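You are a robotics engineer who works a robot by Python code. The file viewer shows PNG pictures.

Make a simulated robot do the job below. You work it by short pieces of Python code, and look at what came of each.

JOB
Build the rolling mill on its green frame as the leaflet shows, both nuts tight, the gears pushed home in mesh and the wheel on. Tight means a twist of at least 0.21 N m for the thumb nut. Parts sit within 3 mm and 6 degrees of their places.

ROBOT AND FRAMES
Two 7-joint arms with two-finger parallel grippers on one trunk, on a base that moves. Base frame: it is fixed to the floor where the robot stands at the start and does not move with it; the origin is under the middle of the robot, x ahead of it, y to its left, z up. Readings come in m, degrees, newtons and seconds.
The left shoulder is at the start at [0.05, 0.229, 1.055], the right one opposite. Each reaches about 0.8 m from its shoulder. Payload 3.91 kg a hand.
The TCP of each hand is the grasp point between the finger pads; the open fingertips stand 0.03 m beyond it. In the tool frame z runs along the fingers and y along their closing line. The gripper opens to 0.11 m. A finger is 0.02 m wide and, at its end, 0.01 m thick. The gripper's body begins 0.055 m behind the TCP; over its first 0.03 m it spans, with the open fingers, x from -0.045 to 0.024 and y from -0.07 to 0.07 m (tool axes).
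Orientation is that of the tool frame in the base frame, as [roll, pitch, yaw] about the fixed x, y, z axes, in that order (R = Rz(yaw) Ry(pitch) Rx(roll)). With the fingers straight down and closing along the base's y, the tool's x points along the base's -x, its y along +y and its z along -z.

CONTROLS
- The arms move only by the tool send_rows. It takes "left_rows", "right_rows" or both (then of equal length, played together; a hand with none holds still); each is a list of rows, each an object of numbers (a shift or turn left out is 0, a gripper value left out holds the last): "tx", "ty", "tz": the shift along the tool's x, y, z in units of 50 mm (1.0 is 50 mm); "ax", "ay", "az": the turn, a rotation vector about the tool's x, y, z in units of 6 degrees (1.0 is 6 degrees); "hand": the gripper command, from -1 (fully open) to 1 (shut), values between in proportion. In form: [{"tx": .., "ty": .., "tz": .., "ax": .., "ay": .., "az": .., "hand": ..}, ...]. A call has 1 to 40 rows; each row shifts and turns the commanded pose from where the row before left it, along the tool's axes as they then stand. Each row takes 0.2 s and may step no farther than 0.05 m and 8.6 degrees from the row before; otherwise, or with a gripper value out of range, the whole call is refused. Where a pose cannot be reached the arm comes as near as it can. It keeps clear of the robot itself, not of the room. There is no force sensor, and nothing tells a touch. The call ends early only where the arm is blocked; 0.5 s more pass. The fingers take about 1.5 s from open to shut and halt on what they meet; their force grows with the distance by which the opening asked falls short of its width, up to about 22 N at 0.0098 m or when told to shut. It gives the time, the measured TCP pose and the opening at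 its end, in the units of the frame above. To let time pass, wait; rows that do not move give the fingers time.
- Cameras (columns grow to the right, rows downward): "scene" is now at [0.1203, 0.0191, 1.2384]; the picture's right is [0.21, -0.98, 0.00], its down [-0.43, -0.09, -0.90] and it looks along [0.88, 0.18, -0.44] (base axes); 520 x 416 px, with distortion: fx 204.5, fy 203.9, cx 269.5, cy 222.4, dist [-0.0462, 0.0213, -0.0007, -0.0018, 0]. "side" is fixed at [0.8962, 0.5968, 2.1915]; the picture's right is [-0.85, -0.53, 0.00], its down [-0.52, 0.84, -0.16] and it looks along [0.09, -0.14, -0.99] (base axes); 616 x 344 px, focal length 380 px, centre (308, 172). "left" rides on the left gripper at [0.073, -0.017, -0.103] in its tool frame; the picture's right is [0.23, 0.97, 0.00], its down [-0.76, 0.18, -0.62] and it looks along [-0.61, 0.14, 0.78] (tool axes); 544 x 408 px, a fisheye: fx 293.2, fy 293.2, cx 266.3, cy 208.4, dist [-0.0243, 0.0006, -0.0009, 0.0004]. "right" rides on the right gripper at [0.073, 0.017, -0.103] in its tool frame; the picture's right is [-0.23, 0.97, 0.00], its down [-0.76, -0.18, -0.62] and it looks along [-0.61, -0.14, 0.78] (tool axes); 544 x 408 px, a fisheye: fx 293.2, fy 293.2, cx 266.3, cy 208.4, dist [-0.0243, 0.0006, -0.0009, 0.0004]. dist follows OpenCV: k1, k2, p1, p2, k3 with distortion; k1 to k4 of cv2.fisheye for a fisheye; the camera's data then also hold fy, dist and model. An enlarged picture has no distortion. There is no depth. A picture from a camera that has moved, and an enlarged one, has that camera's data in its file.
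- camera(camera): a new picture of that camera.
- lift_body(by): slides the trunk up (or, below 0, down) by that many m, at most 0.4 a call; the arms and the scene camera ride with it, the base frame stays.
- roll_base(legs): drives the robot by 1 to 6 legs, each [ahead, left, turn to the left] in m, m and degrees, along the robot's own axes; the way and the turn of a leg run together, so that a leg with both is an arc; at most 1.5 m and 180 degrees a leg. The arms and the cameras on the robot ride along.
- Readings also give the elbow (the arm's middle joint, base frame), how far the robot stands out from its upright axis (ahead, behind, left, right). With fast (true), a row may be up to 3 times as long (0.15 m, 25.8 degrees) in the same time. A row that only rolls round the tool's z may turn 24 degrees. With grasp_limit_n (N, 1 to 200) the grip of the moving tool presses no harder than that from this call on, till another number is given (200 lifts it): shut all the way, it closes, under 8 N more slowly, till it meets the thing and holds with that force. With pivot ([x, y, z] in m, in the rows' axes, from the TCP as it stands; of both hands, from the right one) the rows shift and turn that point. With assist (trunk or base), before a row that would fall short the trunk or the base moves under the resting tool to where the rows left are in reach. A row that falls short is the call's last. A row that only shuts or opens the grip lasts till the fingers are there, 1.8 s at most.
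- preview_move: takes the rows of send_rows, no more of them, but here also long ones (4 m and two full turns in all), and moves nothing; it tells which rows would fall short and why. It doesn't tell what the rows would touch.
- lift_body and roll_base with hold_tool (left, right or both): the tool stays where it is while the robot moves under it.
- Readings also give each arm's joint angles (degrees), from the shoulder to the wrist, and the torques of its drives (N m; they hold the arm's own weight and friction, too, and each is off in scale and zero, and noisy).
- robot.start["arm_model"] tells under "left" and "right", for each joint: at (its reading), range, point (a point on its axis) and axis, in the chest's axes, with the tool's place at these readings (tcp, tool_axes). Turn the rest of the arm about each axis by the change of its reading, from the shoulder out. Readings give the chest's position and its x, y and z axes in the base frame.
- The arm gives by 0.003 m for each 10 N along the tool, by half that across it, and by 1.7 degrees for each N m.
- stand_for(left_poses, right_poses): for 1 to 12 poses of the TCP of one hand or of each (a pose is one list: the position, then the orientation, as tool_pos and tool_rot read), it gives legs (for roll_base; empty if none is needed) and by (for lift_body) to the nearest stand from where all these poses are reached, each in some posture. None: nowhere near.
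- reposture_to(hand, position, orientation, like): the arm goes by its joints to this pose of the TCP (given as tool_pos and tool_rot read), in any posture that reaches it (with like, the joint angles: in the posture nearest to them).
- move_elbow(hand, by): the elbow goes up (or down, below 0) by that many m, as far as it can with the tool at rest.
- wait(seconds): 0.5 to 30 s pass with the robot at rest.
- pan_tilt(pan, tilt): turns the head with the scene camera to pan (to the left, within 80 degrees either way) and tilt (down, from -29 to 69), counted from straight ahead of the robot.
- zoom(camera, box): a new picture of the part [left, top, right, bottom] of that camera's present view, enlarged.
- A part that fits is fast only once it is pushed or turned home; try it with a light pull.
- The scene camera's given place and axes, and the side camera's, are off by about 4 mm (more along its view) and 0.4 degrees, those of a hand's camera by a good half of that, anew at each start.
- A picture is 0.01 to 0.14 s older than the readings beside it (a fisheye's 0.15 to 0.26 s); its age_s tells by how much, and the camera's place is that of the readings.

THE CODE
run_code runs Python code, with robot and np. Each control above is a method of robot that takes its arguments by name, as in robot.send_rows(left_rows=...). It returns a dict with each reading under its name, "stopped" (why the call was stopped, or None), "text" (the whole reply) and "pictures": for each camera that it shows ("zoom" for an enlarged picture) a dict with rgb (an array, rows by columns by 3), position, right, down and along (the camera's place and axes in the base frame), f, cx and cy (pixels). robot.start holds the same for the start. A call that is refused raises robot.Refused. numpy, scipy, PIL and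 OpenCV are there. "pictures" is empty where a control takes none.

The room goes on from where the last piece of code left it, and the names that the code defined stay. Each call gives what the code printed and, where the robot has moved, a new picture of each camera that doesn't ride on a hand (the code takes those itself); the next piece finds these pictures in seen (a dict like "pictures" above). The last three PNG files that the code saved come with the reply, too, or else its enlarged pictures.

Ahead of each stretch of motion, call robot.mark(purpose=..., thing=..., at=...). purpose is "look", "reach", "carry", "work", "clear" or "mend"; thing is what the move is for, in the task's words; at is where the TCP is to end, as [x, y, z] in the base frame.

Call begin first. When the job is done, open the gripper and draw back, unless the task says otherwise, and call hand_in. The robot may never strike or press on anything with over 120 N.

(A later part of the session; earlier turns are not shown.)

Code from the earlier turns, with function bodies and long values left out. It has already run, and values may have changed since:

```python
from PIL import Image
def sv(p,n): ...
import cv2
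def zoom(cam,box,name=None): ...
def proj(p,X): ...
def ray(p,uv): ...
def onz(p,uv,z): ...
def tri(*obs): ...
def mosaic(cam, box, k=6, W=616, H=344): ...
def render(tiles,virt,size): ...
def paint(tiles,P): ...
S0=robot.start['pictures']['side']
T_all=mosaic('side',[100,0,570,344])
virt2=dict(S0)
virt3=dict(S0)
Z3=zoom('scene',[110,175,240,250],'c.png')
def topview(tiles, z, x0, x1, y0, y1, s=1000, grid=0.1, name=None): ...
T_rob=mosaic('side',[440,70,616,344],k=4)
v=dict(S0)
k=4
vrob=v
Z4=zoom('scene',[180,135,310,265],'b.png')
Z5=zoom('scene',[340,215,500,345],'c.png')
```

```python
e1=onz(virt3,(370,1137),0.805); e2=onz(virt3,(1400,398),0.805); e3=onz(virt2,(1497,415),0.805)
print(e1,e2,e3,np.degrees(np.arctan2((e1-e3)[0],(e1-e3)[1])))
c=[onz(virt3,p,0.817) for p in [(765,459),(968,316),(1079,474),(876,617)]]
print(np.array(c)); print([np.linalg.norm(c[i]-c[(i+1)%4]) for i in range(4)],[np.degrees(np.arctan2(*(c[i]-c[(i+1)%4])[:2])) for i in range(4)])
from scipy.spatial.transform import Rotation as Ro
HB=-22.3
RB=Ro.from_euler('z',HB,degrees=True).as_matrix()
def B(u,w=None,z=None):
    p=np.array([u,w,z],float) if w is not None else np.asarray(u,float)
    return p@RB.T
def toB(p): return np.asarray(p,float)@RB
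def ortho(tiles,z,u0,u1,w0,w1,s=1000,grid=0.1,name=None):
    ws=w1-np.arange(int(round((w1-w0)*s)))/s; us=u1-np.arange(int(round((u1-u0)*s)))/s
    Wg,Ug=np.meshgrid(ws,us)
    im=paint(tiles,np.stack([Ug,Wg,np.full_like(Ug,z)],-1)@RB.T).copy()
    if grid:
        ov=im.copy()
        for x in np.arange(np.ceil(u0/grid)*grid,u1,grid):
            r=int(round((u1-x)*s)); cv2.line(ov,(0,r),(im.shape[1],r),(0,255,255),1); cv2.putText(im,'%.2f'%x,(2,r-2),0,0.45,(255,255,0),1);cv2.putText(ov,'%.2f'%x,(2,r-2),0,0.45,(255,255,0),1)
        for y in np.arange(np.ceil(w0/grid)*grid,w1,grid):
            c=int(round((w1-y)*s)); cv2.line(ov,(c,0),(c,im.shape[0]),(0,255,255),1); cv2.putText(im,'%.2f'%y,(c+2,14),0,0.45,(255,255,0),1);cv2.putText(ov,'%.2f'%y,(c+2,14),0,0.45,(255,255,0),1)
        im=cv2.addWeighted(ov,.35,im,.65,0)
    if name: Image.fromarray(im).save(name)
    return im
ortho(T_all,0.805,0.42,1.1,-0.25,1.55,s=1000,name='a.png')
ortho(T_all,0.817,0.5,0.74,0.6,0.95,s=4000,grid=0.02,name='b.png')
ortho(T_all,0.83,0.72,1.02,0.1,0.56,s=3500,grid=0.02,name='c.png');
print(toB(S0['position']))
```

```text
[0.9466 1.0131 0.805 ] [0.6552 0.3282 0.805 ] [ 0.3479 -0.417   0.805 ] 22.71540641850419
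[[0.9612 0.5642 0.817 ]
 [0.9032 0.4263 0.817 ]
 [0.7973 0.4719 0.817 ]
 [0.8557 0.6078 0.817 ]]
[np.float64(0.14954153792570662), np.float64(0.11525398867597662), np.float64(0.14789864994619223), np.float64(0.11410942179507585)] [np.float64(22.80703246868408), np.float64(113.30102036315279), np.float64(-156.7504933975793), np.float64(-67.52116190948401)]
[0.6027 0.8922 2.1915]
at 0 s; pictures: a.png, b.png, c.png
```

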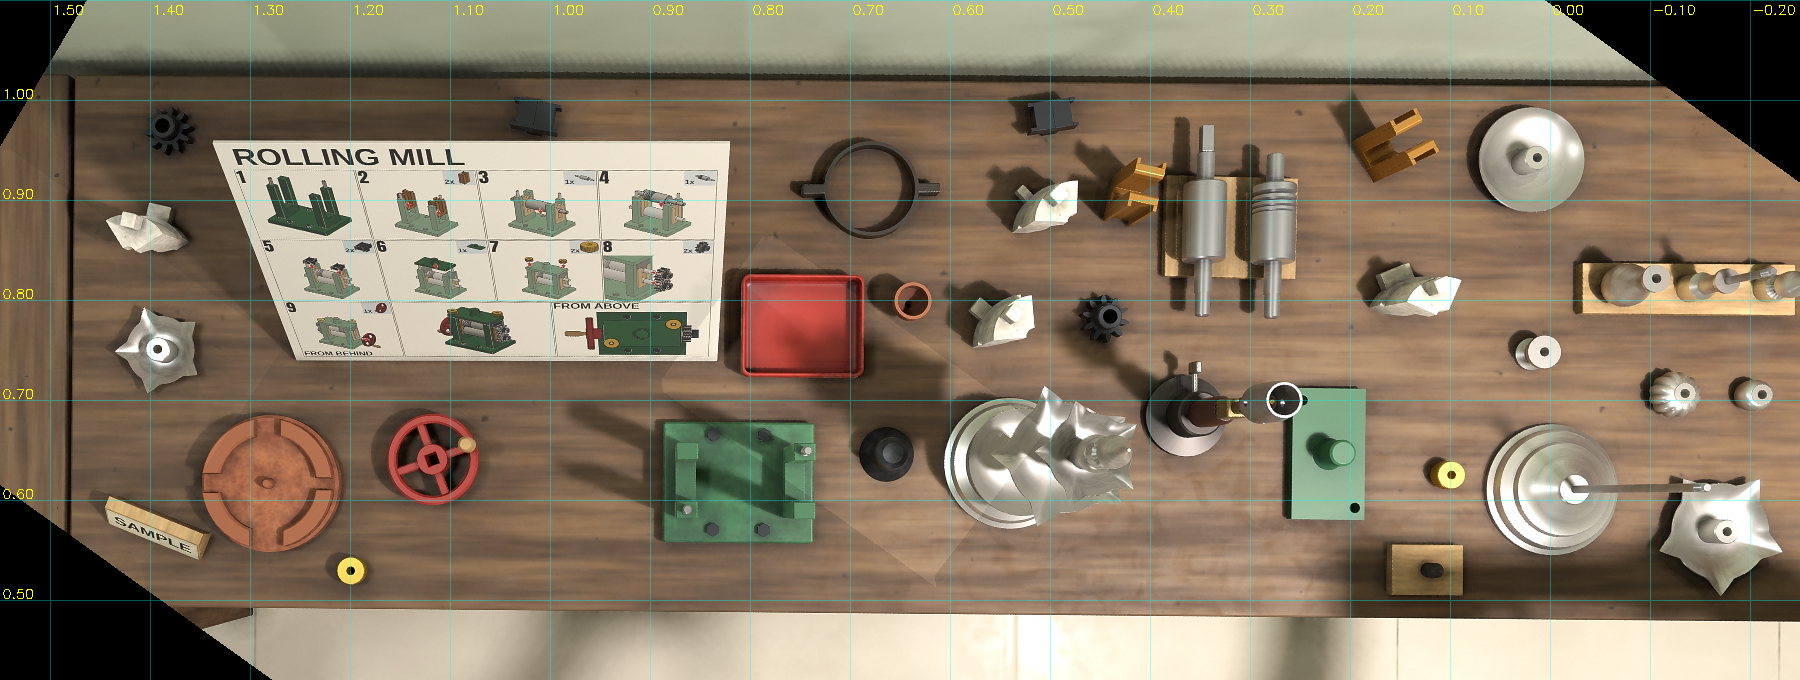

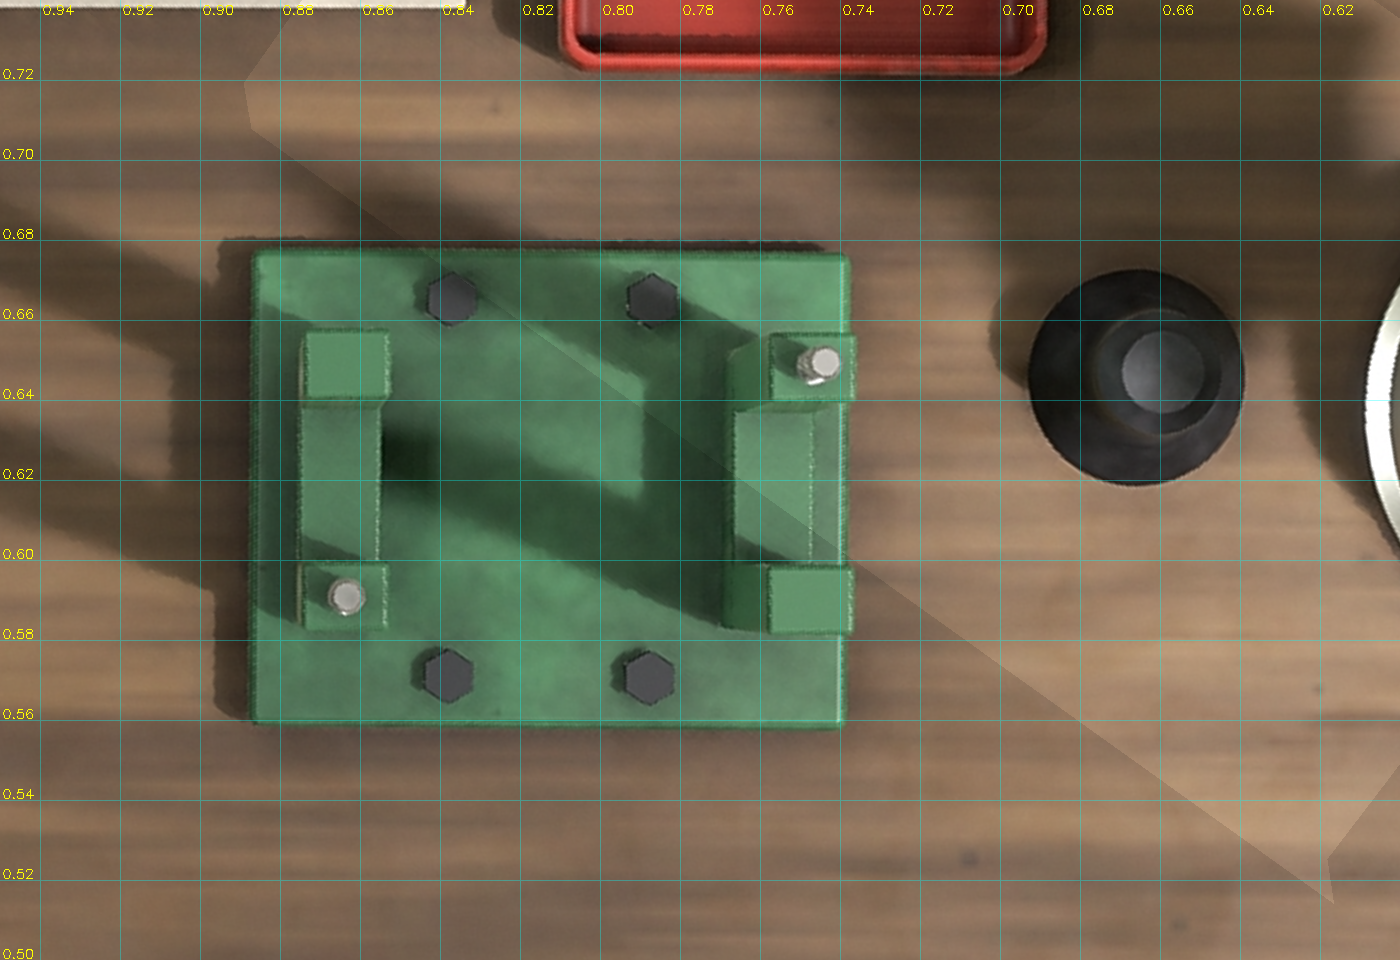

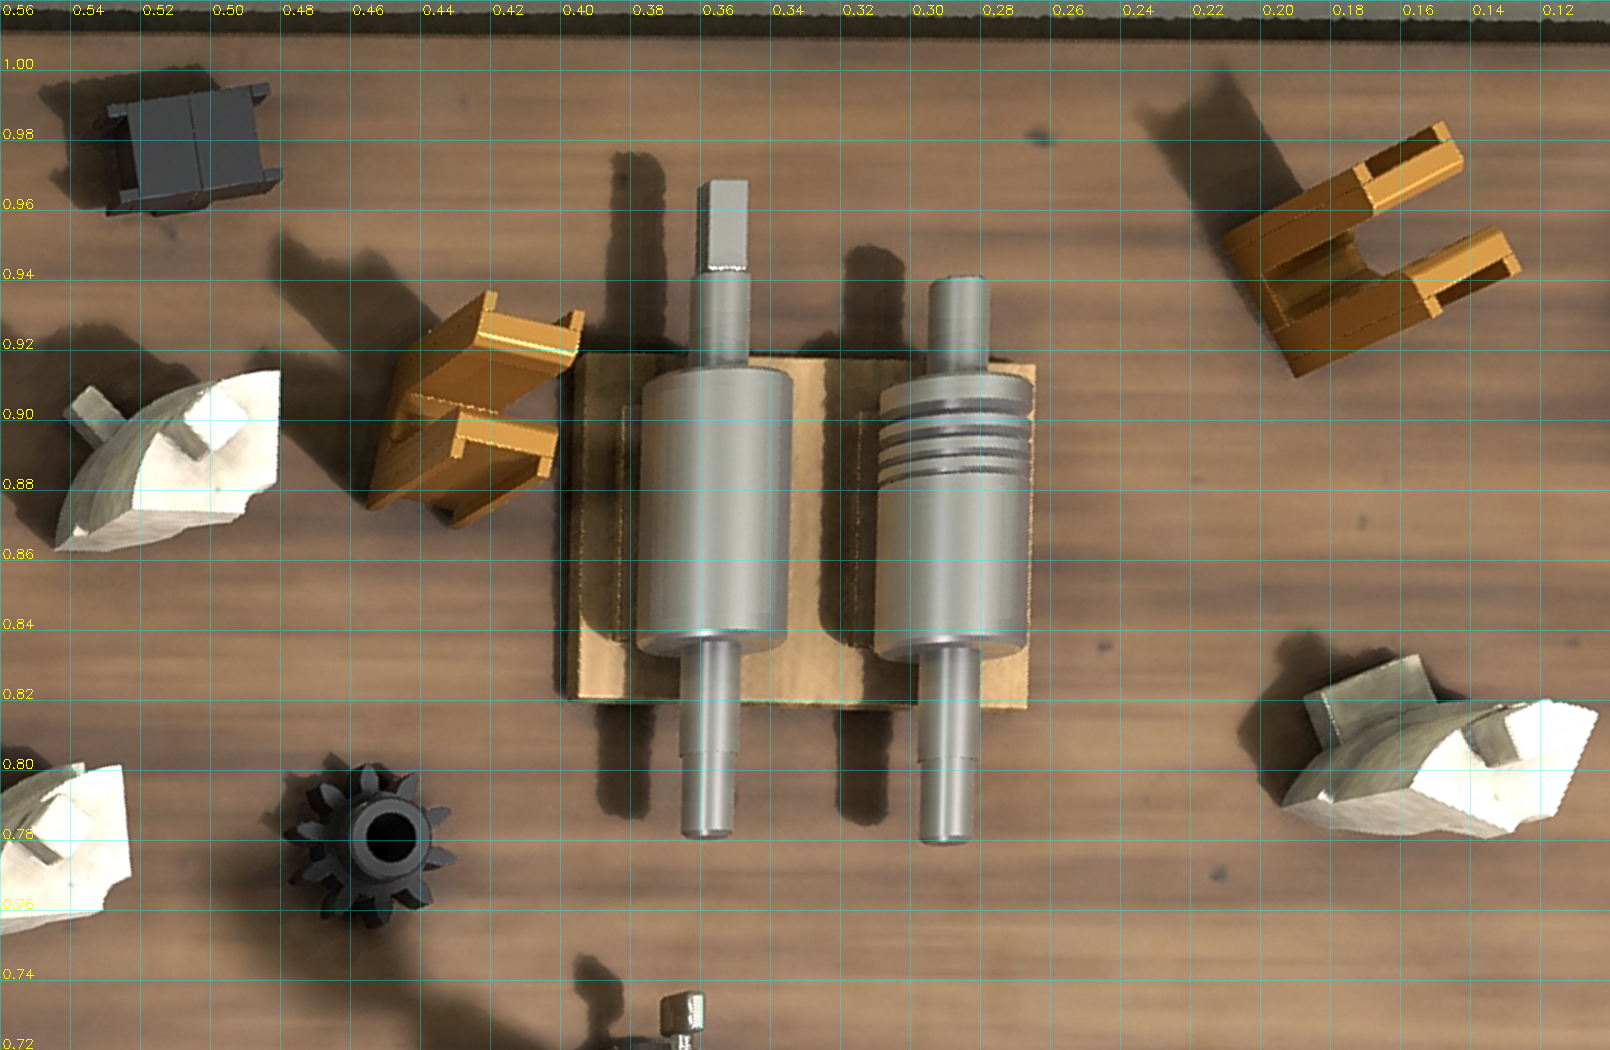

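```python
AM=robot.start['arm_model']
def rotv(axis,ang):
    a=np.asarray(axis,float); a=a/np.linalg.norm(a); K=np.array([[0,-a[2],a[1]],[a[2],0,-a[0]],[-a[1],a[0],0]])
    return np.eye(3)+np.sin(ang)*K+(1-np.cos(ang))*K@K
def fk(h,q,full=False):
    m=AM[h]; R=np.eye(3); t=np.zeros(3); pts=[];axs=[];Ts=[]
    for i in range(7):
        p=np.array(m['point'][i]); a=np.array(m['axis'][i])
        pts.append(R@p+t); axs.append(R@a/np.linalg.norm(a))
        Ri=rotv(a,np.radians(q[i]-m['at'][i])); ti=p-Ri@p
        t=R@ti+t; R=R@Ri; Ts.append((R,t))
    P=R@np.array(m['tcp'])+t; Rt=R@np.array(m['tool_axes']).T
    return (P,Rt,np.array(pts),np.array(axs),Ts) if full else (P,Rt)
for h in ('left','right'):
    P,Rt,pts,axs,_=fk(h,[0,0,0,0,0,0,0],True); print(h,P,'\n',Rt,'\n',pts,'\n',axs)
r=robot.preview_move(right_rows=[{'tx':-2,'tz':0},{'tx':-2},{'tx':-2}]); print(r['text']); print(r.keys())
def pose6(p,R): return list(map(float,p))+list(map(float,Ro.from_matrix(R).as_euler('xyz',degrees=True)))
R0=np.diag([-1.,1,-1])
r=robot.stand_for(right_poses=[pose6(B(0.893,0.43,0.88),RB@R0)]); print(r['text'])
r=robot.stand_for(right_poses=[pose6(B(0.98,0.505,0.84),RB@R0)]); print(r['text'])
r=robot.stand_for(left_poses=[pose6(B(0.98,1.014,0.84),RB@R0)]); print(r['text'])
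```

```text
left [ 0.0498  0.229  -0.8001] 
 [[-1.      0.     -0.0002]
 [ 0.      1.      0.    ]
 [ 0.0002  0.     -1.    ]] 
 [[ 0.05    0.1646  0.    ]
 [ 0.05    0.229   0.    ]
 [ 0.05    0.229  -0.093 ]
 [ 0.0699  0.229  -0.31  ]
 [ 0.0499  0.2289 -0.4061]
 [ 0.0499  0.2289 -0.6101]
 [ 0.0499  0.2289 -0.6651]] 
 [[ 0.     -1.      0.    ]
 [ 1.      0.     -0.0001]
 [ 0.0001  0.      1.    ]
 [-0.     -1.     -0.    ]
 [ 0.0002 -0.      1.    ]
 [ 0.     -1.     -0.    ]
 [ 0.0002 -0.      1.    ]]
right [ 0.05   -0.2291 -0.8   ] 
 [[-1. -0. -0.]
 [-0.  1. -0.]
 [ 0. -0. -1.]] 
 [[ 0.05   -0.1646  0.    ]
 [ 0.05   -0.229   0.    ]
 [ 0.05   -0.229  -0.093 ]
 [ 0.07   -0.2291 -0.31  ]
 [ 0.05   -0.229  -0.406 ]
 [ 0.05   -0.2291 -0.61  ]
 [ 0.05   -0.229  -0.665 ]] 
 [[ 0.     -1.      0.    ]
 [-1.      0.      0.    ]
 [ 0.     -0.0001 -1.    ]
 [ 0.     -1.      0.    ]
 [-0.     -0.0001 -1.    ]
 [ 0.     -1.      0.    ]
 [-0.     -0.     -1.    ]]
right hand would fall short: row 3 (row 3: the arm is stretched; short by 0.085 m and 0.0 degrees; no clear posture reaches the last pose from here; it does with the base 0.1 m ahead and 0.0 to the left and the trunk moved by 0.15; with assist the robot looks for a place from which the rows are in reach)
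dict_keys(['stopped', 'text', 'right hand would fall short', 'pictures'])
legs: [[0.45, 0.3, 0.0]]
by: 0.0
legs: [[0.45, 0.375, 0.0], [0.0, 0.0, 30.0]]
by: 0.0
legs: [[0.6, 0.75, 0.0], [0.0, 0.0, -90.0]]
by: 0.0
at 0 s; pictures: scene, side
```

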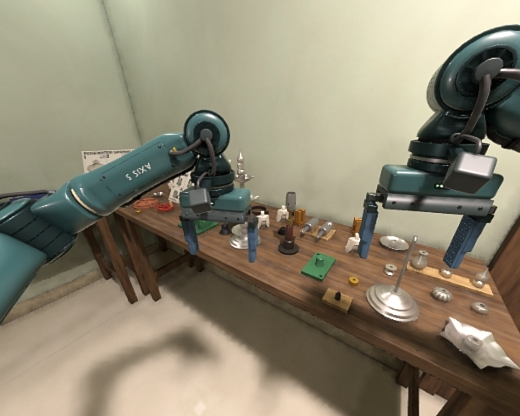

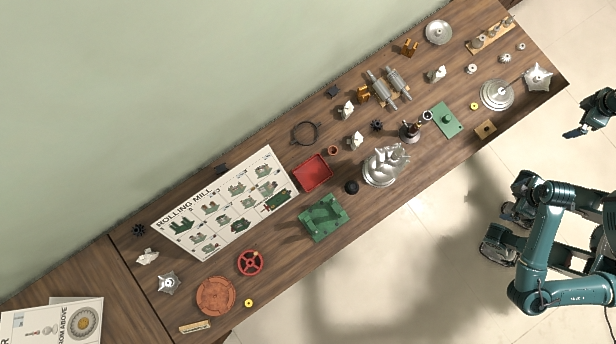

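```python
lib = r'''
import numpy as np, cv2
from scipy.spatial.transform import Rotation as Ro, Slerp
from scipy.optimize import least_squares
def Rx(a): return Ro.from_euler('x',a,degrees=True).as_matrix()
def Ry(a): return Ro.from_euler('y',a,degrees=True).as_matrix()
def Rz(a): return Ro.from_euler('z',a,degrees=True).as_matrix()
def rv(R): return Ro.from_matrix(R).as_rotvec()
def Rv(v): return Ro.from_rotvec(v).as_matrix()
def eul(e): return Ro.from_euler('xyz',e,degrees=True).as_matrix()
R0=np.diag([-1.,1,-1])
def Rt(yaw=0,tilt=0,roll=0):
    # bench axes. tilt>0: fingers point away (camera side lower); roll>0: fingers point left
    return Rz(yaw)@Ry(-tilt)@Rx(roll)@R0
QLO=np.array([-66,-23,-147,2,-164,-115,-172.]); QHI=np.array([170,147,147,144,164,115,172.])
def fkc(h,q):
    s=1 if h=='left' else -1
    q=np.radians(q); S=np.array([0.05,0.229*s,0])
    A=rotv([0,-1,0],q[0])@rotv([s,0,0],q[1])@rotv([0,0,s],q[2])
    E=S+A@np.array([0.02,0,-0.31]); A4=A@rotv([0,-1,0],q[3])
    W=E+A4@np.array([-0.02,0,-0.30]); A5=A4@rotv([0,0,s],q[4]); A6=A5@rotv([0,-1,0],q[5]); A7=A6@rotv([0,0,s],q[6])
    return dict(S=S,E=E,W=W,P=W+A7@np.array([0,0,-0.19]),R=A7@R0,a4=A@np.array([0,-1.,0]),a6=A5@np.array([0,-1.,0]),A=A,A4=A4)
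def wrap(a): return (a+180)%360-180
def iks(h,P,R,sw):
    # chest frame; sw: swivel, 0 elbow down, 90 elbow outward, 180 up.  returns list of solutions
    s=1 if h=='left' else -1
    S=np.array([0.05,0.229*s,0]); W=P-0.19*R[:,2]; d=W-S; L=np.linalg.norm(d); n=d/L
    l1=np.hypot(.31,.02); l2=np.hypot(.30,.02); off=np.arctan2(.02,.31)+np.arctan2(.02,.30)
    c=(L*L-l1*l1-l2*l2)/(2*l1*l2)
    if abs(c)>1: return []
    q4=np.arccos(c)+off
    e0=np.array([0.02,0,-0.31]); w0=e0+rotv([0,-1,0],q4)@np.array([-0.02,0,-0.30])
    n0=w0/np.linalg.norm(w0); p0=e0-n0*(e0@n0); p0/=np.linalg.norm(p0)
    dn=np.array([0,0,-1.]); dn=dn-n*(dn@n); dn/=np.linalg.norm(dn); ou=np.cross(n,dn)*s
    p=np.cos(np.radians(sw))*dn+np.sin(np.radians(sw))*ou
    A=np.stack([n,p,np.cross(n,p)],1)@np.stack([n0,p0,np.cross(n0,p0)],1).T
    a,b,c=Ro.from_matrix(A).as_euler('YXZ',degrees=True)
    A4=A@rotv([0,-1,0],q4); M=A4.T@R@R0
    e,f,g=Ro.from_matrix(M).as_euler('ZYZ',degrees=True)
    out=[]
    for (a_,b_,c_) in ((a,b,c),(a+180,180-b,c+180)):
        for (e_,f_,g_) in ((e,f,g),(e+180,-f,g+180)):
            out.append(wrap(np.array([-a_,s*b_,s*c_,np.degrees(q4),s*e_,-f_,s*g_])))
    return out
def margin(q): return np.minimum(q-QLO,QHI-q).min()
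def swivel(h,q):
    k=fkc(h,q); s=1 if h=='left' else -1
    n=k['W']-k['S']; n/=np.linalg.norm(n); dn=np.array([0,0,-1.]); dn=dn-n*(dn@n); dn/=np.linalg.norm(dn); ou=np.cross(n,dn)*s
    e=k['E']-k['S']; return np.degrees(np.arctan2(e@ou,e@dn))
'''
open('lib1.py','w').write(lib); exec(lib)
import warnings; warnings.filterwarnings('ignore')
for h in ('left','right'):
    q=np.array(AM[h]['at']); k=fkc(h,q); print(k['P'],AM[h]['tcp'],swivel(h,q)); print(np.array(iks(h,k['P'],k['R'],swivel(h,q))))
Z6=zoom('scene',[285,195,335,245],'a.png')
Z7=zoom('scene',[335,205,385,255],'b.png')
Z8=zoom('scene',[215,140,275,255],'c.png')
```

```text
[ 0.4217  0.1732 -0.0201] [0.4217, 0.1732, -0.0201] 76.04913014242507
[[  97.07   39.8   -67.2   102.66  102.28 -115.16   66.73]
 [  97.07   39.8   -67.2   102.66  -77.72  115.16 -113.27]
 [ -82.93  140.2   112.8   102.66  102.28 -115.16   66.73]
 [ -82.93  140.2   112.8   102.66  -77.72  115.16 -113.27]]
[ 0.3958 -0.1293  0.0345] [0.3958, -0.1293, 0.0345] 82.03487395846828
[[ 108.09   33.08  -70.6    99.65  111.83 -115.16   74.17]
 [ 108.09   33.08  -70.6    99.65  -68.17  115.16 -105.83]
 [ -71.91  146.92  109.4    99.65  111.83 -115.16   74.17]
 [ -71.91  146.92  109.4    99.65  -68.17  115.16 -105.83]]
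at 0 s; pictures: a.png, b.png, c.png
```

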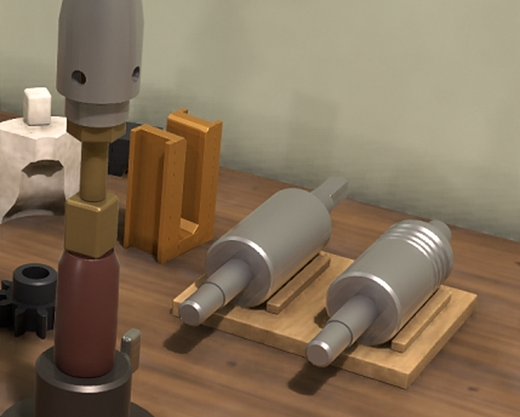

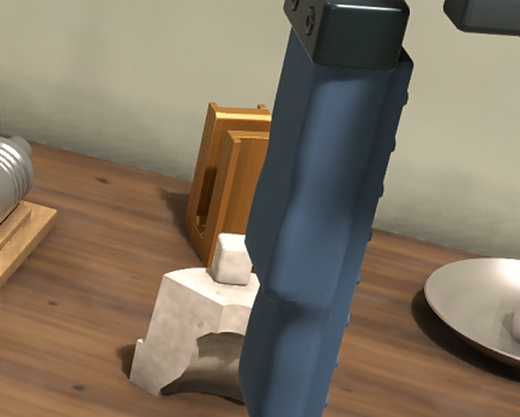

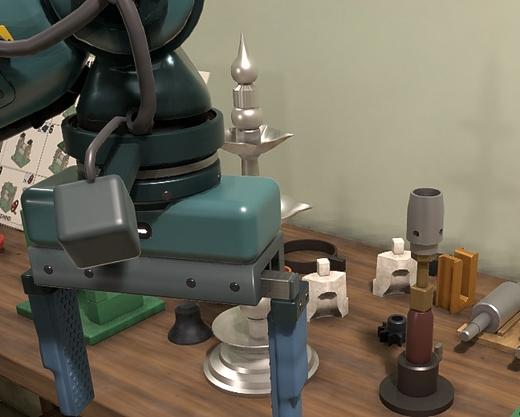

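```python
lib2 = r'''
ZT=0.803
def cylpts(u,w,prof,ds=0.008):
    P=[]
    for (z0,r0),(z1,r1) in zip(prof[:-1],prof[1:]):
        n=max(1,int(np.hypot(z1-z0,r1-r0)/ds))
        for t in np.linspace(0,1,n+1):
            r=r0+(r1-r0)*t; z=z0+(z1-z0)*t; m=max(1,int(2*np.pi*r/ds))
            a=np.arange(m)*2*np.pi/m; P.append(np.stack([u+r*np.cos(a),w+r*np.sin(a),np.full(m,z)],1))
    return np.vstack(P)
def cyl(u,w,r,z1,z0=ZT,ds=0.008): return cylpts(u,w,[(z0,r),(z1,r),(z1,0)],ds)
def boxpts(u0,u1,w0,w1,z0,z1,ds=0.006):
    g=[np.linspace(a,b,max(2,int(abs(b-a)/ds)+1)) for a,b in ((u0,u1),(w0,w1),(z0,z1))]
    I=np.stack(np.meshgrid(*[np.arange(len(x)) for x in g],indexing='ij'),-1).reshape(-1,3)
    s=np.any((I==0)|(I==np.array([len(x)-1 for x in g])),1); I=I[s]
    return np.stack([g[k][I[:,k]] for k in range(3)],1)
OBS={}
OBS['lamp']=cylpts(0.638,0.541,[(ZT,.066),(.825,.06),(.85,.045),(.87,.02),(.95,.02),(.985,.062),(.99,.02),(1.03,.015),(1.06,.048),(1.065,.018),(1.13,.016),(1.165,0)])
OBS['torch']=cylpts(0.684,0.367,[(ZT,.04),(.815,.04),(.82,.022),(.85,.022),(.86,.016),(.97,.016),(.975,.018),(1.03,.018),(1.03,0)])
OBS['torchknob']=cyl(0.72,0.367,0.012,0.86)
OBS['rod']=cylpts(0.61,0.006,[(ZT,.066),(.825,.06),(.85,.015),(.852,.005),(1.016,.005)])
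OBS['bell']=cylpts(0.646,0.667,[(ZT,.027),(.812,.027),(.825,.016),(.843,.014),(.843,0)])
OBS['tray']=boxpts(.723,.825,.688,.81,ZT,.825,.01)
OBS['pot']=cyl(.795,.645,.018,.84)
OBS['ring']=boxpts(.86,.96,.61,.75,ZT,.825,.01)
OBS['stone1']=boxpts(.862,.915,.495,.545,ZT,.872); OBS['stone2']=boxpts(.752,.803,.53,.585,ZT,.872); OBS['stone3']=boxpts(.782,.832,.13,.195,ZT,.872)
OBS['stone4']=boxpts(.845,.895,1.36,1.43,ZT,.872)
OBS['dish']=cyl(.938,.025,.053,.83); OBS['pegblock']=boxpts(.505,.555,.088,.16,ZT,.85); OBS['spool']=cyl(.745,.02,.017,.83)
OBS['terra']=cyl(.618,1.278,.068,.83); OBS['sample']=boxpts(.54,.6,1.34,1.44,ZT,.84); OBS['star']=cyl(.75,1.39,.042,.83)
t_,w_=np.meshgrid(np.linspace(0,1,40),np.linspace(.833,1.258,54)); OBS['leaflet']=np.stack([.74+.153*t_.ravel(),w_.ravel(),ZT+.257*t_.ravel()],1)
UWALL=1.03
FU,FW=0.618,0.812
OBS['frame']=np.vstack([boxpts(FU-.058,FU+.058,FW-.074,FW+.074,ZT,ZT+.014,.008)]+[boxpts(FU+a*.019,FU+a*.035,FW+b*.044,FW+b*.064,ZT,.918,.005) for a in(1,-1) for b in (1,-1)]+[cyl(FU-a*.027,FW+a*.054,.004,.942,.918,.004) for a in (1,-1)])
def dbox(Pl,lo,hi):
    c=(np.array(lo)+hi)/2; e=(np.array(hi)-lo)/2; d=np.abs(Pl-c)-e
    return np.linalg.norm(np.maximum(d,0),axis=1)+np.minimum(d.max(1),0)
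def dseg(P,a,b):
    ab=b-a; t=np.clip((P-a)@ab/(ab@ab+1e-12),0,1); return np.linalg.norm(P-a-t[:,None]*ab,axis=1)
def handboxes(h,gap):
    s=-1 if h=='left' else 1; g=gap/2
    bx={'body':([-.045,-.07,-.085],[.024,.07,-.055]),'box':([-.04,-.068,-.118],[.036,.068,-.085]),
        'cam':([.055,s*.02-.024,-.145],[.112,s*.02+.024,-.088]),'brk':([.03,s*.02-.02,-.16],[.09,s*.02+.02,-.11])}
    for k,sg in (('f+',1),('f-',-1)):
        a,b=sorted([sg*g,sg*(g+.011)]); bx[k]=([-.01,a,0],[.01,b,.03])
        a,b=sorted([sg*g,sg*(g+.017)]); bx[k+'u']=([-.014,a,-.055],[.014,b,0])
    return bx
def standT(st): return Rz(st[3] if len(st)>3 else 0),np.array(st[:3],float)   # st=(u,w,chest z,heading in bench)
def armgeo(h,q,st):
    Rs,ts=standT(st); k=fkc(h,q); o={n:Rs@k[n]+ts for n in 'SEWP'}; o['R']=Rs@k['R']; o['a4']=Rs@k['a4']; o['a6']=Rs@k['a6']; return o
def capsules(g):
    z=g['R'][:,2]; f=(g['W']-g['E']); f/=np.linalg.norm(f)
    return {'upper':(g['S'],g['E'],.05),'elbow':(g['E']-g['a4']*.025,g['E']+g['a4']*.025,.052),'fore':(g['E'],g['W']-f*.03,.044),
            'wrist':(g['W']-g['a6']*.02,g['W']+g['a6']*.02,.043),'flange':(g['W'],g['W']+z*.045,.046)}
def clear(h,P,R,gap,g=None,skip=(),extra=None,nof=False):
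    res=[]; bx=handboxes(h,gap)
    if nof: bx={k:v for k,v in bx.items() if k[0]!='f'}
    if extra: bx.update(extra)
    cp=capsules(g) if g is not None else {'wrist':(P-R[:,2]*.19,P-R[:,2]*.145,.05)}
    for n,pts in OBS.items():
        if n in skip: continue
        if np.linalg.norm(pts[::7]-P,axis=1).min()<0.3:
            Pl=(pts-P)@R
            for k,(lo,hi) in bx.items(): res.append((dbox(Pl,lo,hi).min(),k,n))
        for k,(a,b,r) in cp.items(): res.append((dseg(pts[::2],a,b).min()-r,k,n))
    for k,(lo,hi) in bx.items():
        C=np.array([[x,y,z] for x in (lo[0],hi[0]) for y in (lo[1],hi[1]) for z in (lo[2],hi[2])])@R.T+P
        if 'wall' not in skip: res.append((UWALL-C[:,0].max(),k,'wall'))
        if 'table' not in skip and C[:,0].max()>0.48: res.append((C[:,2].min()-ZT,k,'table'))
    for k,(a,b,r) in cp.items():
        res.append((UWALL-max(a[0],b[0])-r,k,'wall'))
        S_=a+np.linspace(0,1,8)[:,None]*(b-a); res.append((dbox(S_,[.485,-.25,ZT-.05],[1.02,2.2,ZT]).min()-r,k,'table'))
    res.sort(); return res
def fmt(res,n=3):
    out=[];seen_=set()
    for d,k,o in res:
        if o in seen_: continue
        seen_.add(o); out.append('%s/%s %.0f'%(k,o,d*1000))
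        if len(out)==n: break
    return ', '.join(out)
def solve(h,P,R,st,sw,near=None):
    Rs,ts=standT(st); S=iks(h,Rs.T@(P-ts),Rs.T@R,sw)
    if not S: return None
    if near is None: near=Q[h]
    q=min(S,key=lambda q:np.abs(wrap(q-near)).sum()); return q
def study(h,P,R,st,gap=0.05,sws=(20,40,60,80,100),skip=(),near=None,extra=None):
    P=np.array(P,float)
    for sw in sws:
        q=solve(h,P,R,st,sw,near)
        if q is None: print('  out of reach'); return
        g=armgeo(h,q,st); print('  sw',sw,np.round(q).astype(int),'m%.0f'%margin(q),'E',np.round(g['E'],2),fmt(clear(h,P,R,gap,g,skip,extra)))
'''
open('lib2.py','w').write(lib2); exec(lib2)
Q={h:np.array(AM[h]['at']) for h in AM}
def dots(p,pts,col=(255,0,0),k=1,im=None):
    if im is None: im=cv2.resize(np.asarray(p['rgb']).astype('uint8'),None,fx=k,fy=k,interpolation=cv2.INTER_CUBIC)
    for uv in (proj(p,pts)+.5)*k-.5:
        if abs(uv).max()<5000: cv2.circle(im,(int(round(uv[0])),int(round(uv[1]))),1,col,-1)
    return im
def boxlines(im,p,C,col,k):
    uv=(proj(p,C)+.5)*k-.5
    for i in range(8):
        for b in (1,2,4):
            if not i&b: cv2.line(im,tuple(np.round(uv[i]).astype(int)),tuple(np.round(uv[i|b]).astype(int)),col,1,cv2.LINE_AA)
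def drawhand(im,p,h,P,R,gap,k):
    for n,(lo,hi) in handboxes(h,gap).items():
        boxlines(im,p,np.array([[x,y,z] for x in (lo[0],hi[0]) for y in (lo[1],hi[1]) for z in (lo[2],hi[2])])@R.T+P,(255,255,0),k)
im=dots(Z8,B(np.vstack([OBS[n][::3] for n in('lamp','torch','bell','stone1','stone2')])),k=3)
drawhand(im,Z8,'left',np.array(robot.start['left_tool_pos']),R0,.11,3); Image.fromarray(im).save('a.png')
vv=dict(vrob); vv['rgb']=render(T_rob,vrob,(704,1096)); im=vv['rgb'].copy()
for h in Q:
    g=armgeo(h,Q[h],(0,0,1.055,0)); drawhand(im,vv,h,g['P'],g['R'],.11,1)
    for n,(a,b,r) in capsules(g).items():
        for t in np.linspace(0,1,4):
            c=a+(b-a)*t; uv=proj(vv,c); cv2.circle(im,tuple(uv.astype(int)),int(r*vv['f']/((c-vv['position'])@vv['along'])),(255,0,0),1)
Image.fromarray(im).save('b.png')
```

```text
at 0 s; pictures: a.png, b.png
```

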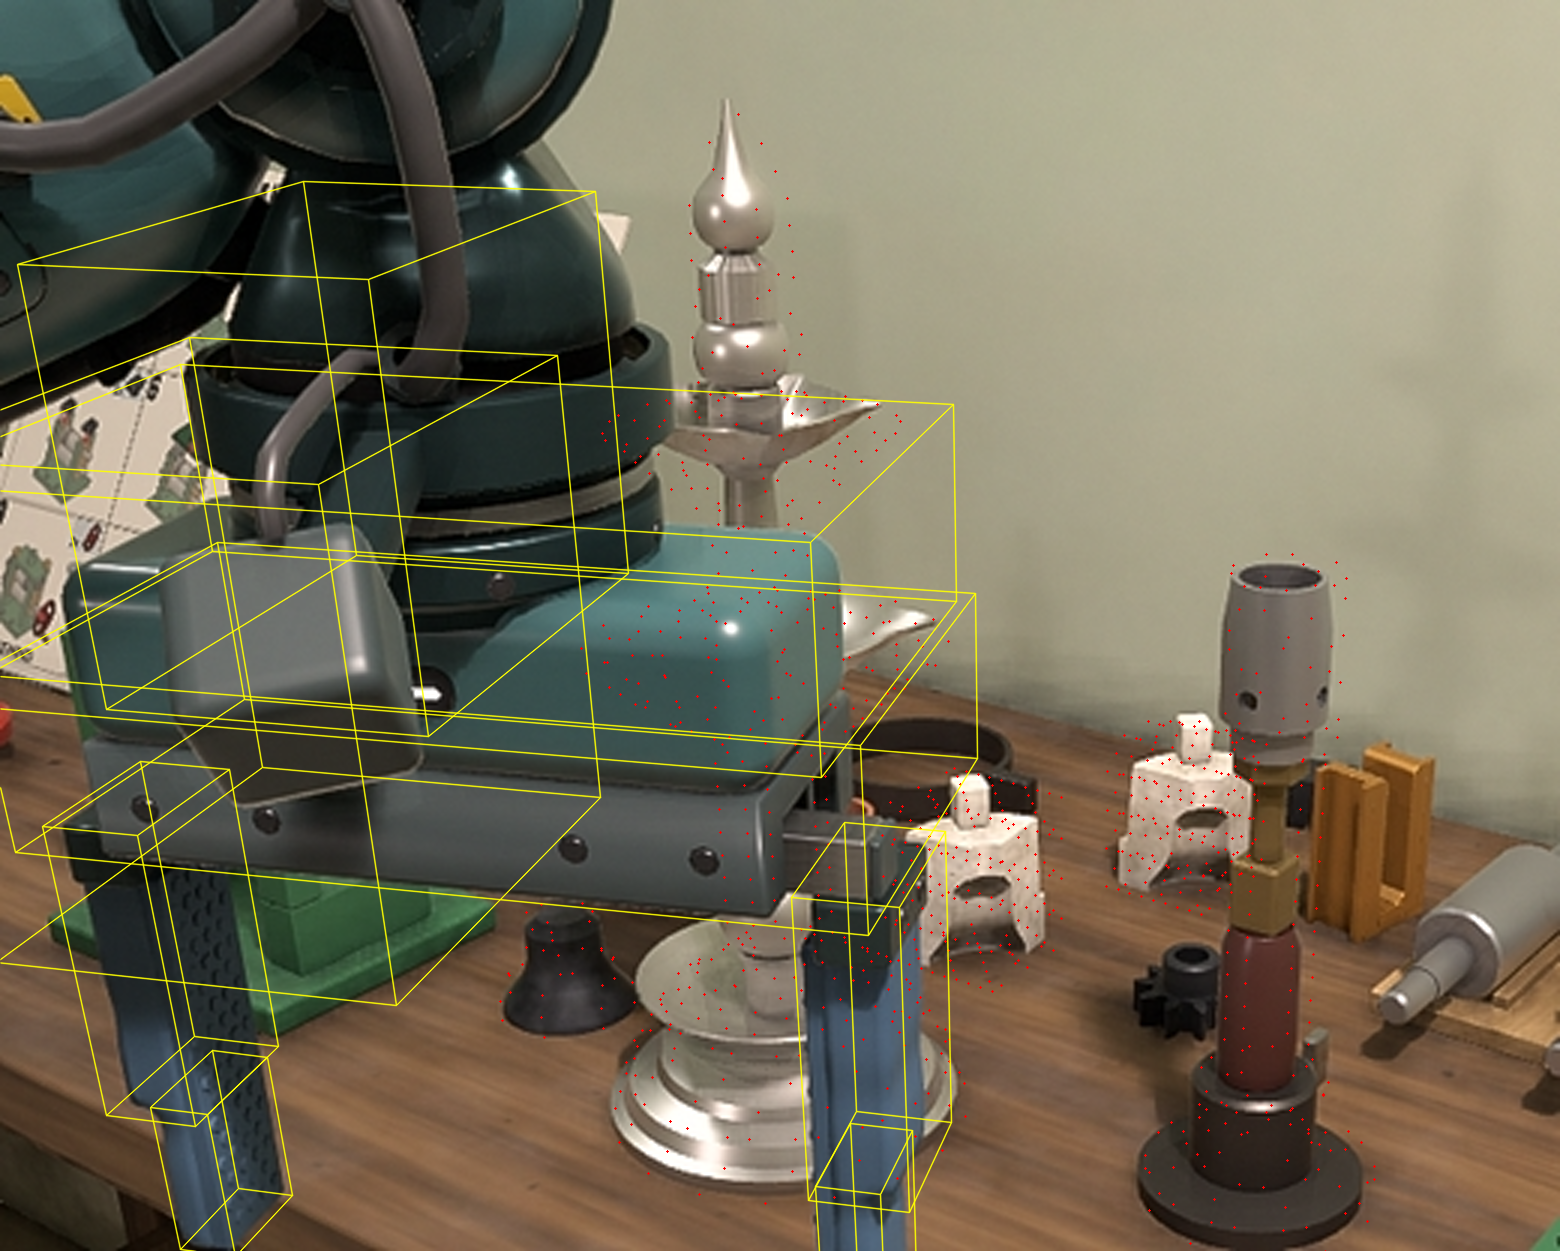

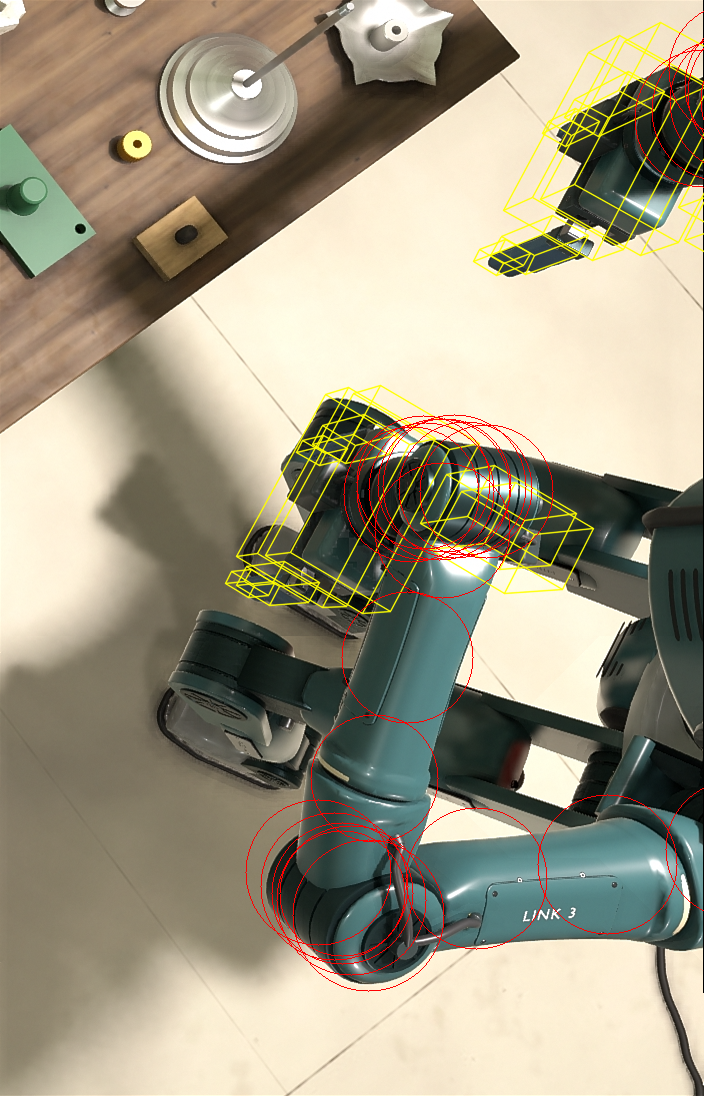

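```python
def handboxes(h,gap):
    s=-1 if h=='left' else 1; g=gap/2; Y=max(.056,g+.016)
    bx={'body':([-.024,-Y,-.078],[.024,Y,-.055]),'mot':([-.045,-.028,-.10],[-.02,.028,-.055]),'box':([-.026,-.056,-.106],[.026,.056,-.078]),
        'cam':([.060,s*.0185-.017,-.132],[.100,s*.0185+.017,-.093]),'brk':([.03,s*.012-.014,-.14],[.08,s*.012+.014,-.105])}
    for k,sg in (('f+',1),('f-',-1)):
        a,b=sorted([sg*g,sg*(g+.0105)]); bx[k]=([-.01,a,0],[.01,b,.03])
        a,b=sorted([sg*g,sg*(g+.016)]); bx[k+'u']=([-.013,a,-.055],[.013,b,0])
    return bx
def capsules(g):
    z=g['R'][:,2]; f=(g['W']-g['E']); f/=np.linalg.norm(f)
    return {'upper':(g['S'],g['E'],.046),'elbow':(g['E']-g['a4']*.022,g['E']+g['a4']*.022,.048),'fore':(g['E'],g['W']-f*.03,.041),
            'wrist':(g['W']-g['a6']*.016,g['W']+g['a6']*.016,.041),'flange':(g['W'],g['W']+z*.06,.039)}
OBS['lamp']=cylpts(0.638,0.541,[(ZT,.066),(.825,.06),(.84,.04),(.865,.052),(.867,.022),(.95,.02),(.985,.062),(.99,.02),(1.03,.015),(1.06,.048),(1.065,.018),(1.13,.016),(1.165,0)])
for nm,pt,b in [('bushA near top right',(Z6,(180,138)),None)]: pass
o=lambda px,py: B(1.02-py/3500,0.56-px/3500,0.83)
def side_from_ortho(P): return (S0,proj(S0,P))
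print('bushA top near-right flange',[toB(x) if i==0 else x for i,x in enumerate(tri((Z6,(171,145)),side_from_ortho(o(549,476))))])
print('bushA top far-right flange',[toB(x) if i==0 else x for i,x in enumerate(tri((Z6,(223,120)),side_from_ortho(o(584,311))))])
print('bushA bottom near-left',[toB(x) if i==0 else x for i,x in enumerate(tri((Z6,(123,249)),side_from_ortho(o(367,507))))])
for tilt in (20,30):
  for st in [(0.28,0.40,1.28),(0.30,0.40,1.25)]:
    print('bushB',tilt,st); study('right',(0.935,0.183,0.88),Rt(27.5,tilt),st)
for st in [(0.28,0.55,1.28),(0.28,0.62,1.28)]:
    print('bushA',st); study('right',(0.885,0.437,0.88),Rt(-10.7,25),st)
for st in [(0.12,0.9,1.28),(0.2,1.0,1.28),(0.15,1.04,1.28)]:
  for w in (.758,.866):
    print('place',st,w); study('right',(0.61,w,0.92),Rt(0,25),st,gap=.04,skip=('frame',),sws=(30,60,90))
```

```text
bushA top near-right flange [array([0.8731, 0.4216, 0.8767]), [array([ 3.4, -1.3]), array([-0.2,  0.5])]]
bushA top far-right flange [array([0.9184, 0.4124, 0.8779]), [array([ 3.3, -1.2]), array([-0.2,  0.5])]]
bushA bottom near-left [array([0.8787, 0.4489, 0.804 ]), [array([ 4.2, -1.5]), array([-0.2,  0.6])]]
bushB 20 (0.28, 0.4, 1.28)
  sw 20 [  51    8  -18   37 -153   68  155] m11 E [0.58 0.14 1.1 ] f+/table 45, f-/wall 61, cam/stone3 61
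  sw 40 [  53   13  -37   37 -137   64  161] m11 E [0.58 0.11 1.11] f+/table 45, f-/wall 61, cam/stone3 61
  sw 60 [  58   17  -58   37 -120   59  165] m7 E [0.59 0.09 1.13] f+/table 45, f-/wall 61, cam/stone3 61
  sw 80 [  64   20  -79   37 -103   53  168] m4 E [0.6  0.08 1.15] f+/table 45, f-/wall 61, cam/stone3 61
  sw 100 [  71   20 -100   37  -84   46  169] m3 E [0.61 0.08 1.18] f+/table 45, f-/wall 61, cam/stone3 61
bushB 20 (0.3, 0.4, 1.25)
  sw 20 [  45   10  -17   54 -154   77  159] m10 E [0.58 0.12 1.05] f+/table 45, elbow/rod 57, f-/wall 61
  sw 40 [  49   18  -36   54 -138   72  167] m5 E [0.58 0.09 1.07] elbow/rod 44, f+/table 45, f-/wall 61
  sw 60 [  56   24  -56   54 -123   65  174] m-2 E [0.59 0.06 1.1 ] elbow/rod 44, f+/table 45, f-/wall 61
  sw 80 [  65   28  -78   54 -107   57  178] m-6 E [0.61 0.04 1.13] f+/table 45, elbow/rod 58, f-/wall 61
  sw 100 [  75   28 -101   54  -91   48 -180] m-8 E [0.62 0.04 1.17] f+/table 45, f-/wall 61, cam/stone3 61
bushB 30 (0.28, 0.4, 1.28)
  sw 20 [  43   10  -16   49 -149   62  154] m15 E [0.55 0.12 1.07] cam/stone3 39, f+/table 46, f-/wall 58
  sw 40 [  46   18  -35   49 -135   57  162] m10 E [0.56 0.09 1.09] cam/stone3 39, f+/table 46, f-/wall 58
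  sw 60 [  52   23  -55   49 -120   50  168] m4 E [0.57 0.06 1.11] cam/stone3 39, f+/table 46, f-/wall 58
  sw 80 [  61   27  -77   49 -105   42  172] m-0 E [0.58 0.05 1.14] cam/stone3 39, f+/table 46, f-/wall 58
  sw 100 [  70   27 -100   49  -88   34  174] m-2 E [0.6  0.05 1.18] cam/stone3 39, f+/table 46, f-/wall 58
bushB 30 (0.3, 0.4, 1.25)
  sw 20 [  38   12  -14   63 -151   70  158] m13 E [0.55 0.11 1.02] cam/stone3 39, f+/table 46, elbow/rod 50
  sw 40 [  42   22  -33   63 -137   64  167] m5 E [0.56 0.07 1.05] elbow/rod 30, cam/stone3 39, f+/table 46
  sw 60 [  50   29  -54   63 -124   56  175] m-3 E [0.57 0.03 1.08] elbow/rod 29, cam/stone3 39, f+/table 46
  sw 80 [  61   33  -76   63 -111   46 -178] m-6 E [0.59 0.02 1.12] cam/stone3 39, elbow/rod 45, f+/table 46
  sw 100 [  73   34 -100   63  -97   36 -175] m-3 E [0.61 0.02 1.17] cam/stone3 39, f+/table 46, f-/wall 58
bushA (0.28, 0.55, 1.28)
  sw 20 [  38    1  -30   62 -177   75 -142] m-13 E [0.53 0.33 1.04] fore/torch -20, f+u/stone1 16, f+/table 46
  sw 40 [  44    9  -48   62 -163   73 -132] m1 E [0.55 0.29 1.07] fore/torch -12, f+u/stone1 16, f+/table 46
  sw 60 [  52   14  -67   62 -149   69 -122] m15 E [0.58 0.26 1.1 ] fore/torch 3, f+u/stone1 16, f+/table 46
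  sw 80 [  63   16  -87   62 -136   62 -113] m28 E [0.6  0.25 1.14] f+u/stone1 16, fore/torch 21, f+/table 46
  sw 100 [  73   15 -107   62 -122   54 -105] m38 E [0.62 0.26 1.19] f+u/stone1 16, fore/torch 39, f+/table 46
bushA (0.28, 0.62, 1.28)
  sw 20 [  34    7  -23   67 -174   75 -150] m-10 E [0.52 0.36 1.04] fore/torch -10, f+u/stone1 16, f+/table 46
  sw 40 [  40   16  -41   67 -161   73 -139] m3 E [0.54 0.32 1.06] fore/torch -15, f+u/stone1 16, f+/table 46
  sw 60 [  49   23  -61   67 -148   68 -128] m16 E [0.56 0.29 1.1 ] fore/torch 0, f+u/stone1 16, f+/table 46
  sw 80 [  60   26  -82   67 -135   61 -118] m29 E [0.58 0.27 1.14] f+u/stone1 16, fore/torch 19, f+/table 46
  sw 100 [  72   25 -104   67 -123   52 -110] m41 E [0.6  0.28 1.19] f+u/stone1 16, fore/torch 38, f+/table 46
place (0.12, 0.9, 1.28) 0.758
  sw 30 [  22   18  -34  102 -167   89 -144] m-3 E [0.3  0.59 1.01] f-/bell 71, f+/table 86, body/lamp 102
  sw 60 [  41   33  -62  102 -150   81 -122] m14 E [0.35 0.52 1.08] f-/bell 71, f+/table 86, body/lamp 102
  sw 90 [  68   38  -98  102 -137   66 -102] m27 E [0.41 0.5  1.18] f-/bell 71, f+/table 86, body/lamp 102
place (0.12, 0.9, 1.28) 0.866
  sw 30 [  31    8  -48   93 -171   91 -132] m-7 E [0.34 0.64 1.02] f+/table 86, f-/tray 119, f+/leaflet 141
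  sw 60 [  50   18  -74   93 -151   84 -111] m13 E [0.4  0.59 1.09] f+/table 86, f-/tray 119, elbow/lamp 138
  sw 90 [  72   19 -102   93 -135   70  -93] m29 E [0.45 0.59 1.18] f+/table 86, f-/tray 119, elbow/lamp 134
place (0.2, 1.0, 1.28) 0.758
  sw 30 [   0   25  -14  121 -164   89 -156] m0 E [0.27 0.64 1.  ] f-/bell 71, f+/table 86, body/lamp 102
  sw 60 [  14   49  -38  121 -152   79 -132] m12 E [0.32 0.55 1.08] f-/bell 71, f+/table 86, body/lamp 102
  sw 90 [  54   61  -87  121 -145   65 -108] m19 E [0.39 0.51 1.18] f-/bell 71, f+/table 86, body/lamp 102
place (0.2, 1.0, 1.28) 0.866
  sw 30 [  12   22  -38  118 -171   94 -137] m-7 E [0.33 0.66 1.  ] f+/table 86, f-/tray 119, f+/leaflet 141
  sw 60 [  35   38  -66  118 -156   86 -113] m8 E [0.4  0.59 1.08] f+/table 86, f-/tray 119, elbow/lamp 133
  sw 90 [  68   41 -103  118 -145   73  -90] m19 E [0.48 0.58 1.18] f+/table 86, elbow/lamp 109, f-/tray 119
place (0.15, 1.04, 1.28) 0.758
  sw 30 [   7   25   -9  110 -159   87 -164] m5 E [0.25 0.68 1.  ] f-/bell 71, f+/table 86, body/lamp 102
  sw 60 [  18   48  -33  110 -146   75 -142] m18 E [0.28 0.59 1.08] f-/bell 71, f+/table 86, body/lamp 102
  sw 90 [  53   61  -81  110 -137   60 -121] m27 E [0.33 0.55 1.18] f-/bell 71, f+/table 86, body/lamp 102
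place (0.15, 1.04, 1.28) 0.866
  sw 30 [  15   22  -29  110 -167   90 -147] m-3 E [0.29 0.71 1.  ] f+/table 86, f-/tray 119, f+/leaflet 141
  sw 60 [  34   39  -57  110 -151   81 -124] m13 E [0.35 0.63 1.08] f+/table 86, f-/tray 119, f+/leaflet 141
  sw 90 [  66   45  -97  110 -140   67 -102] m24 E [0.41 0.6  1.18] f+/table 86, f-/tray 119, f+/leaflet 141
at 0 s; pictures: none, as the robot has not moved
```

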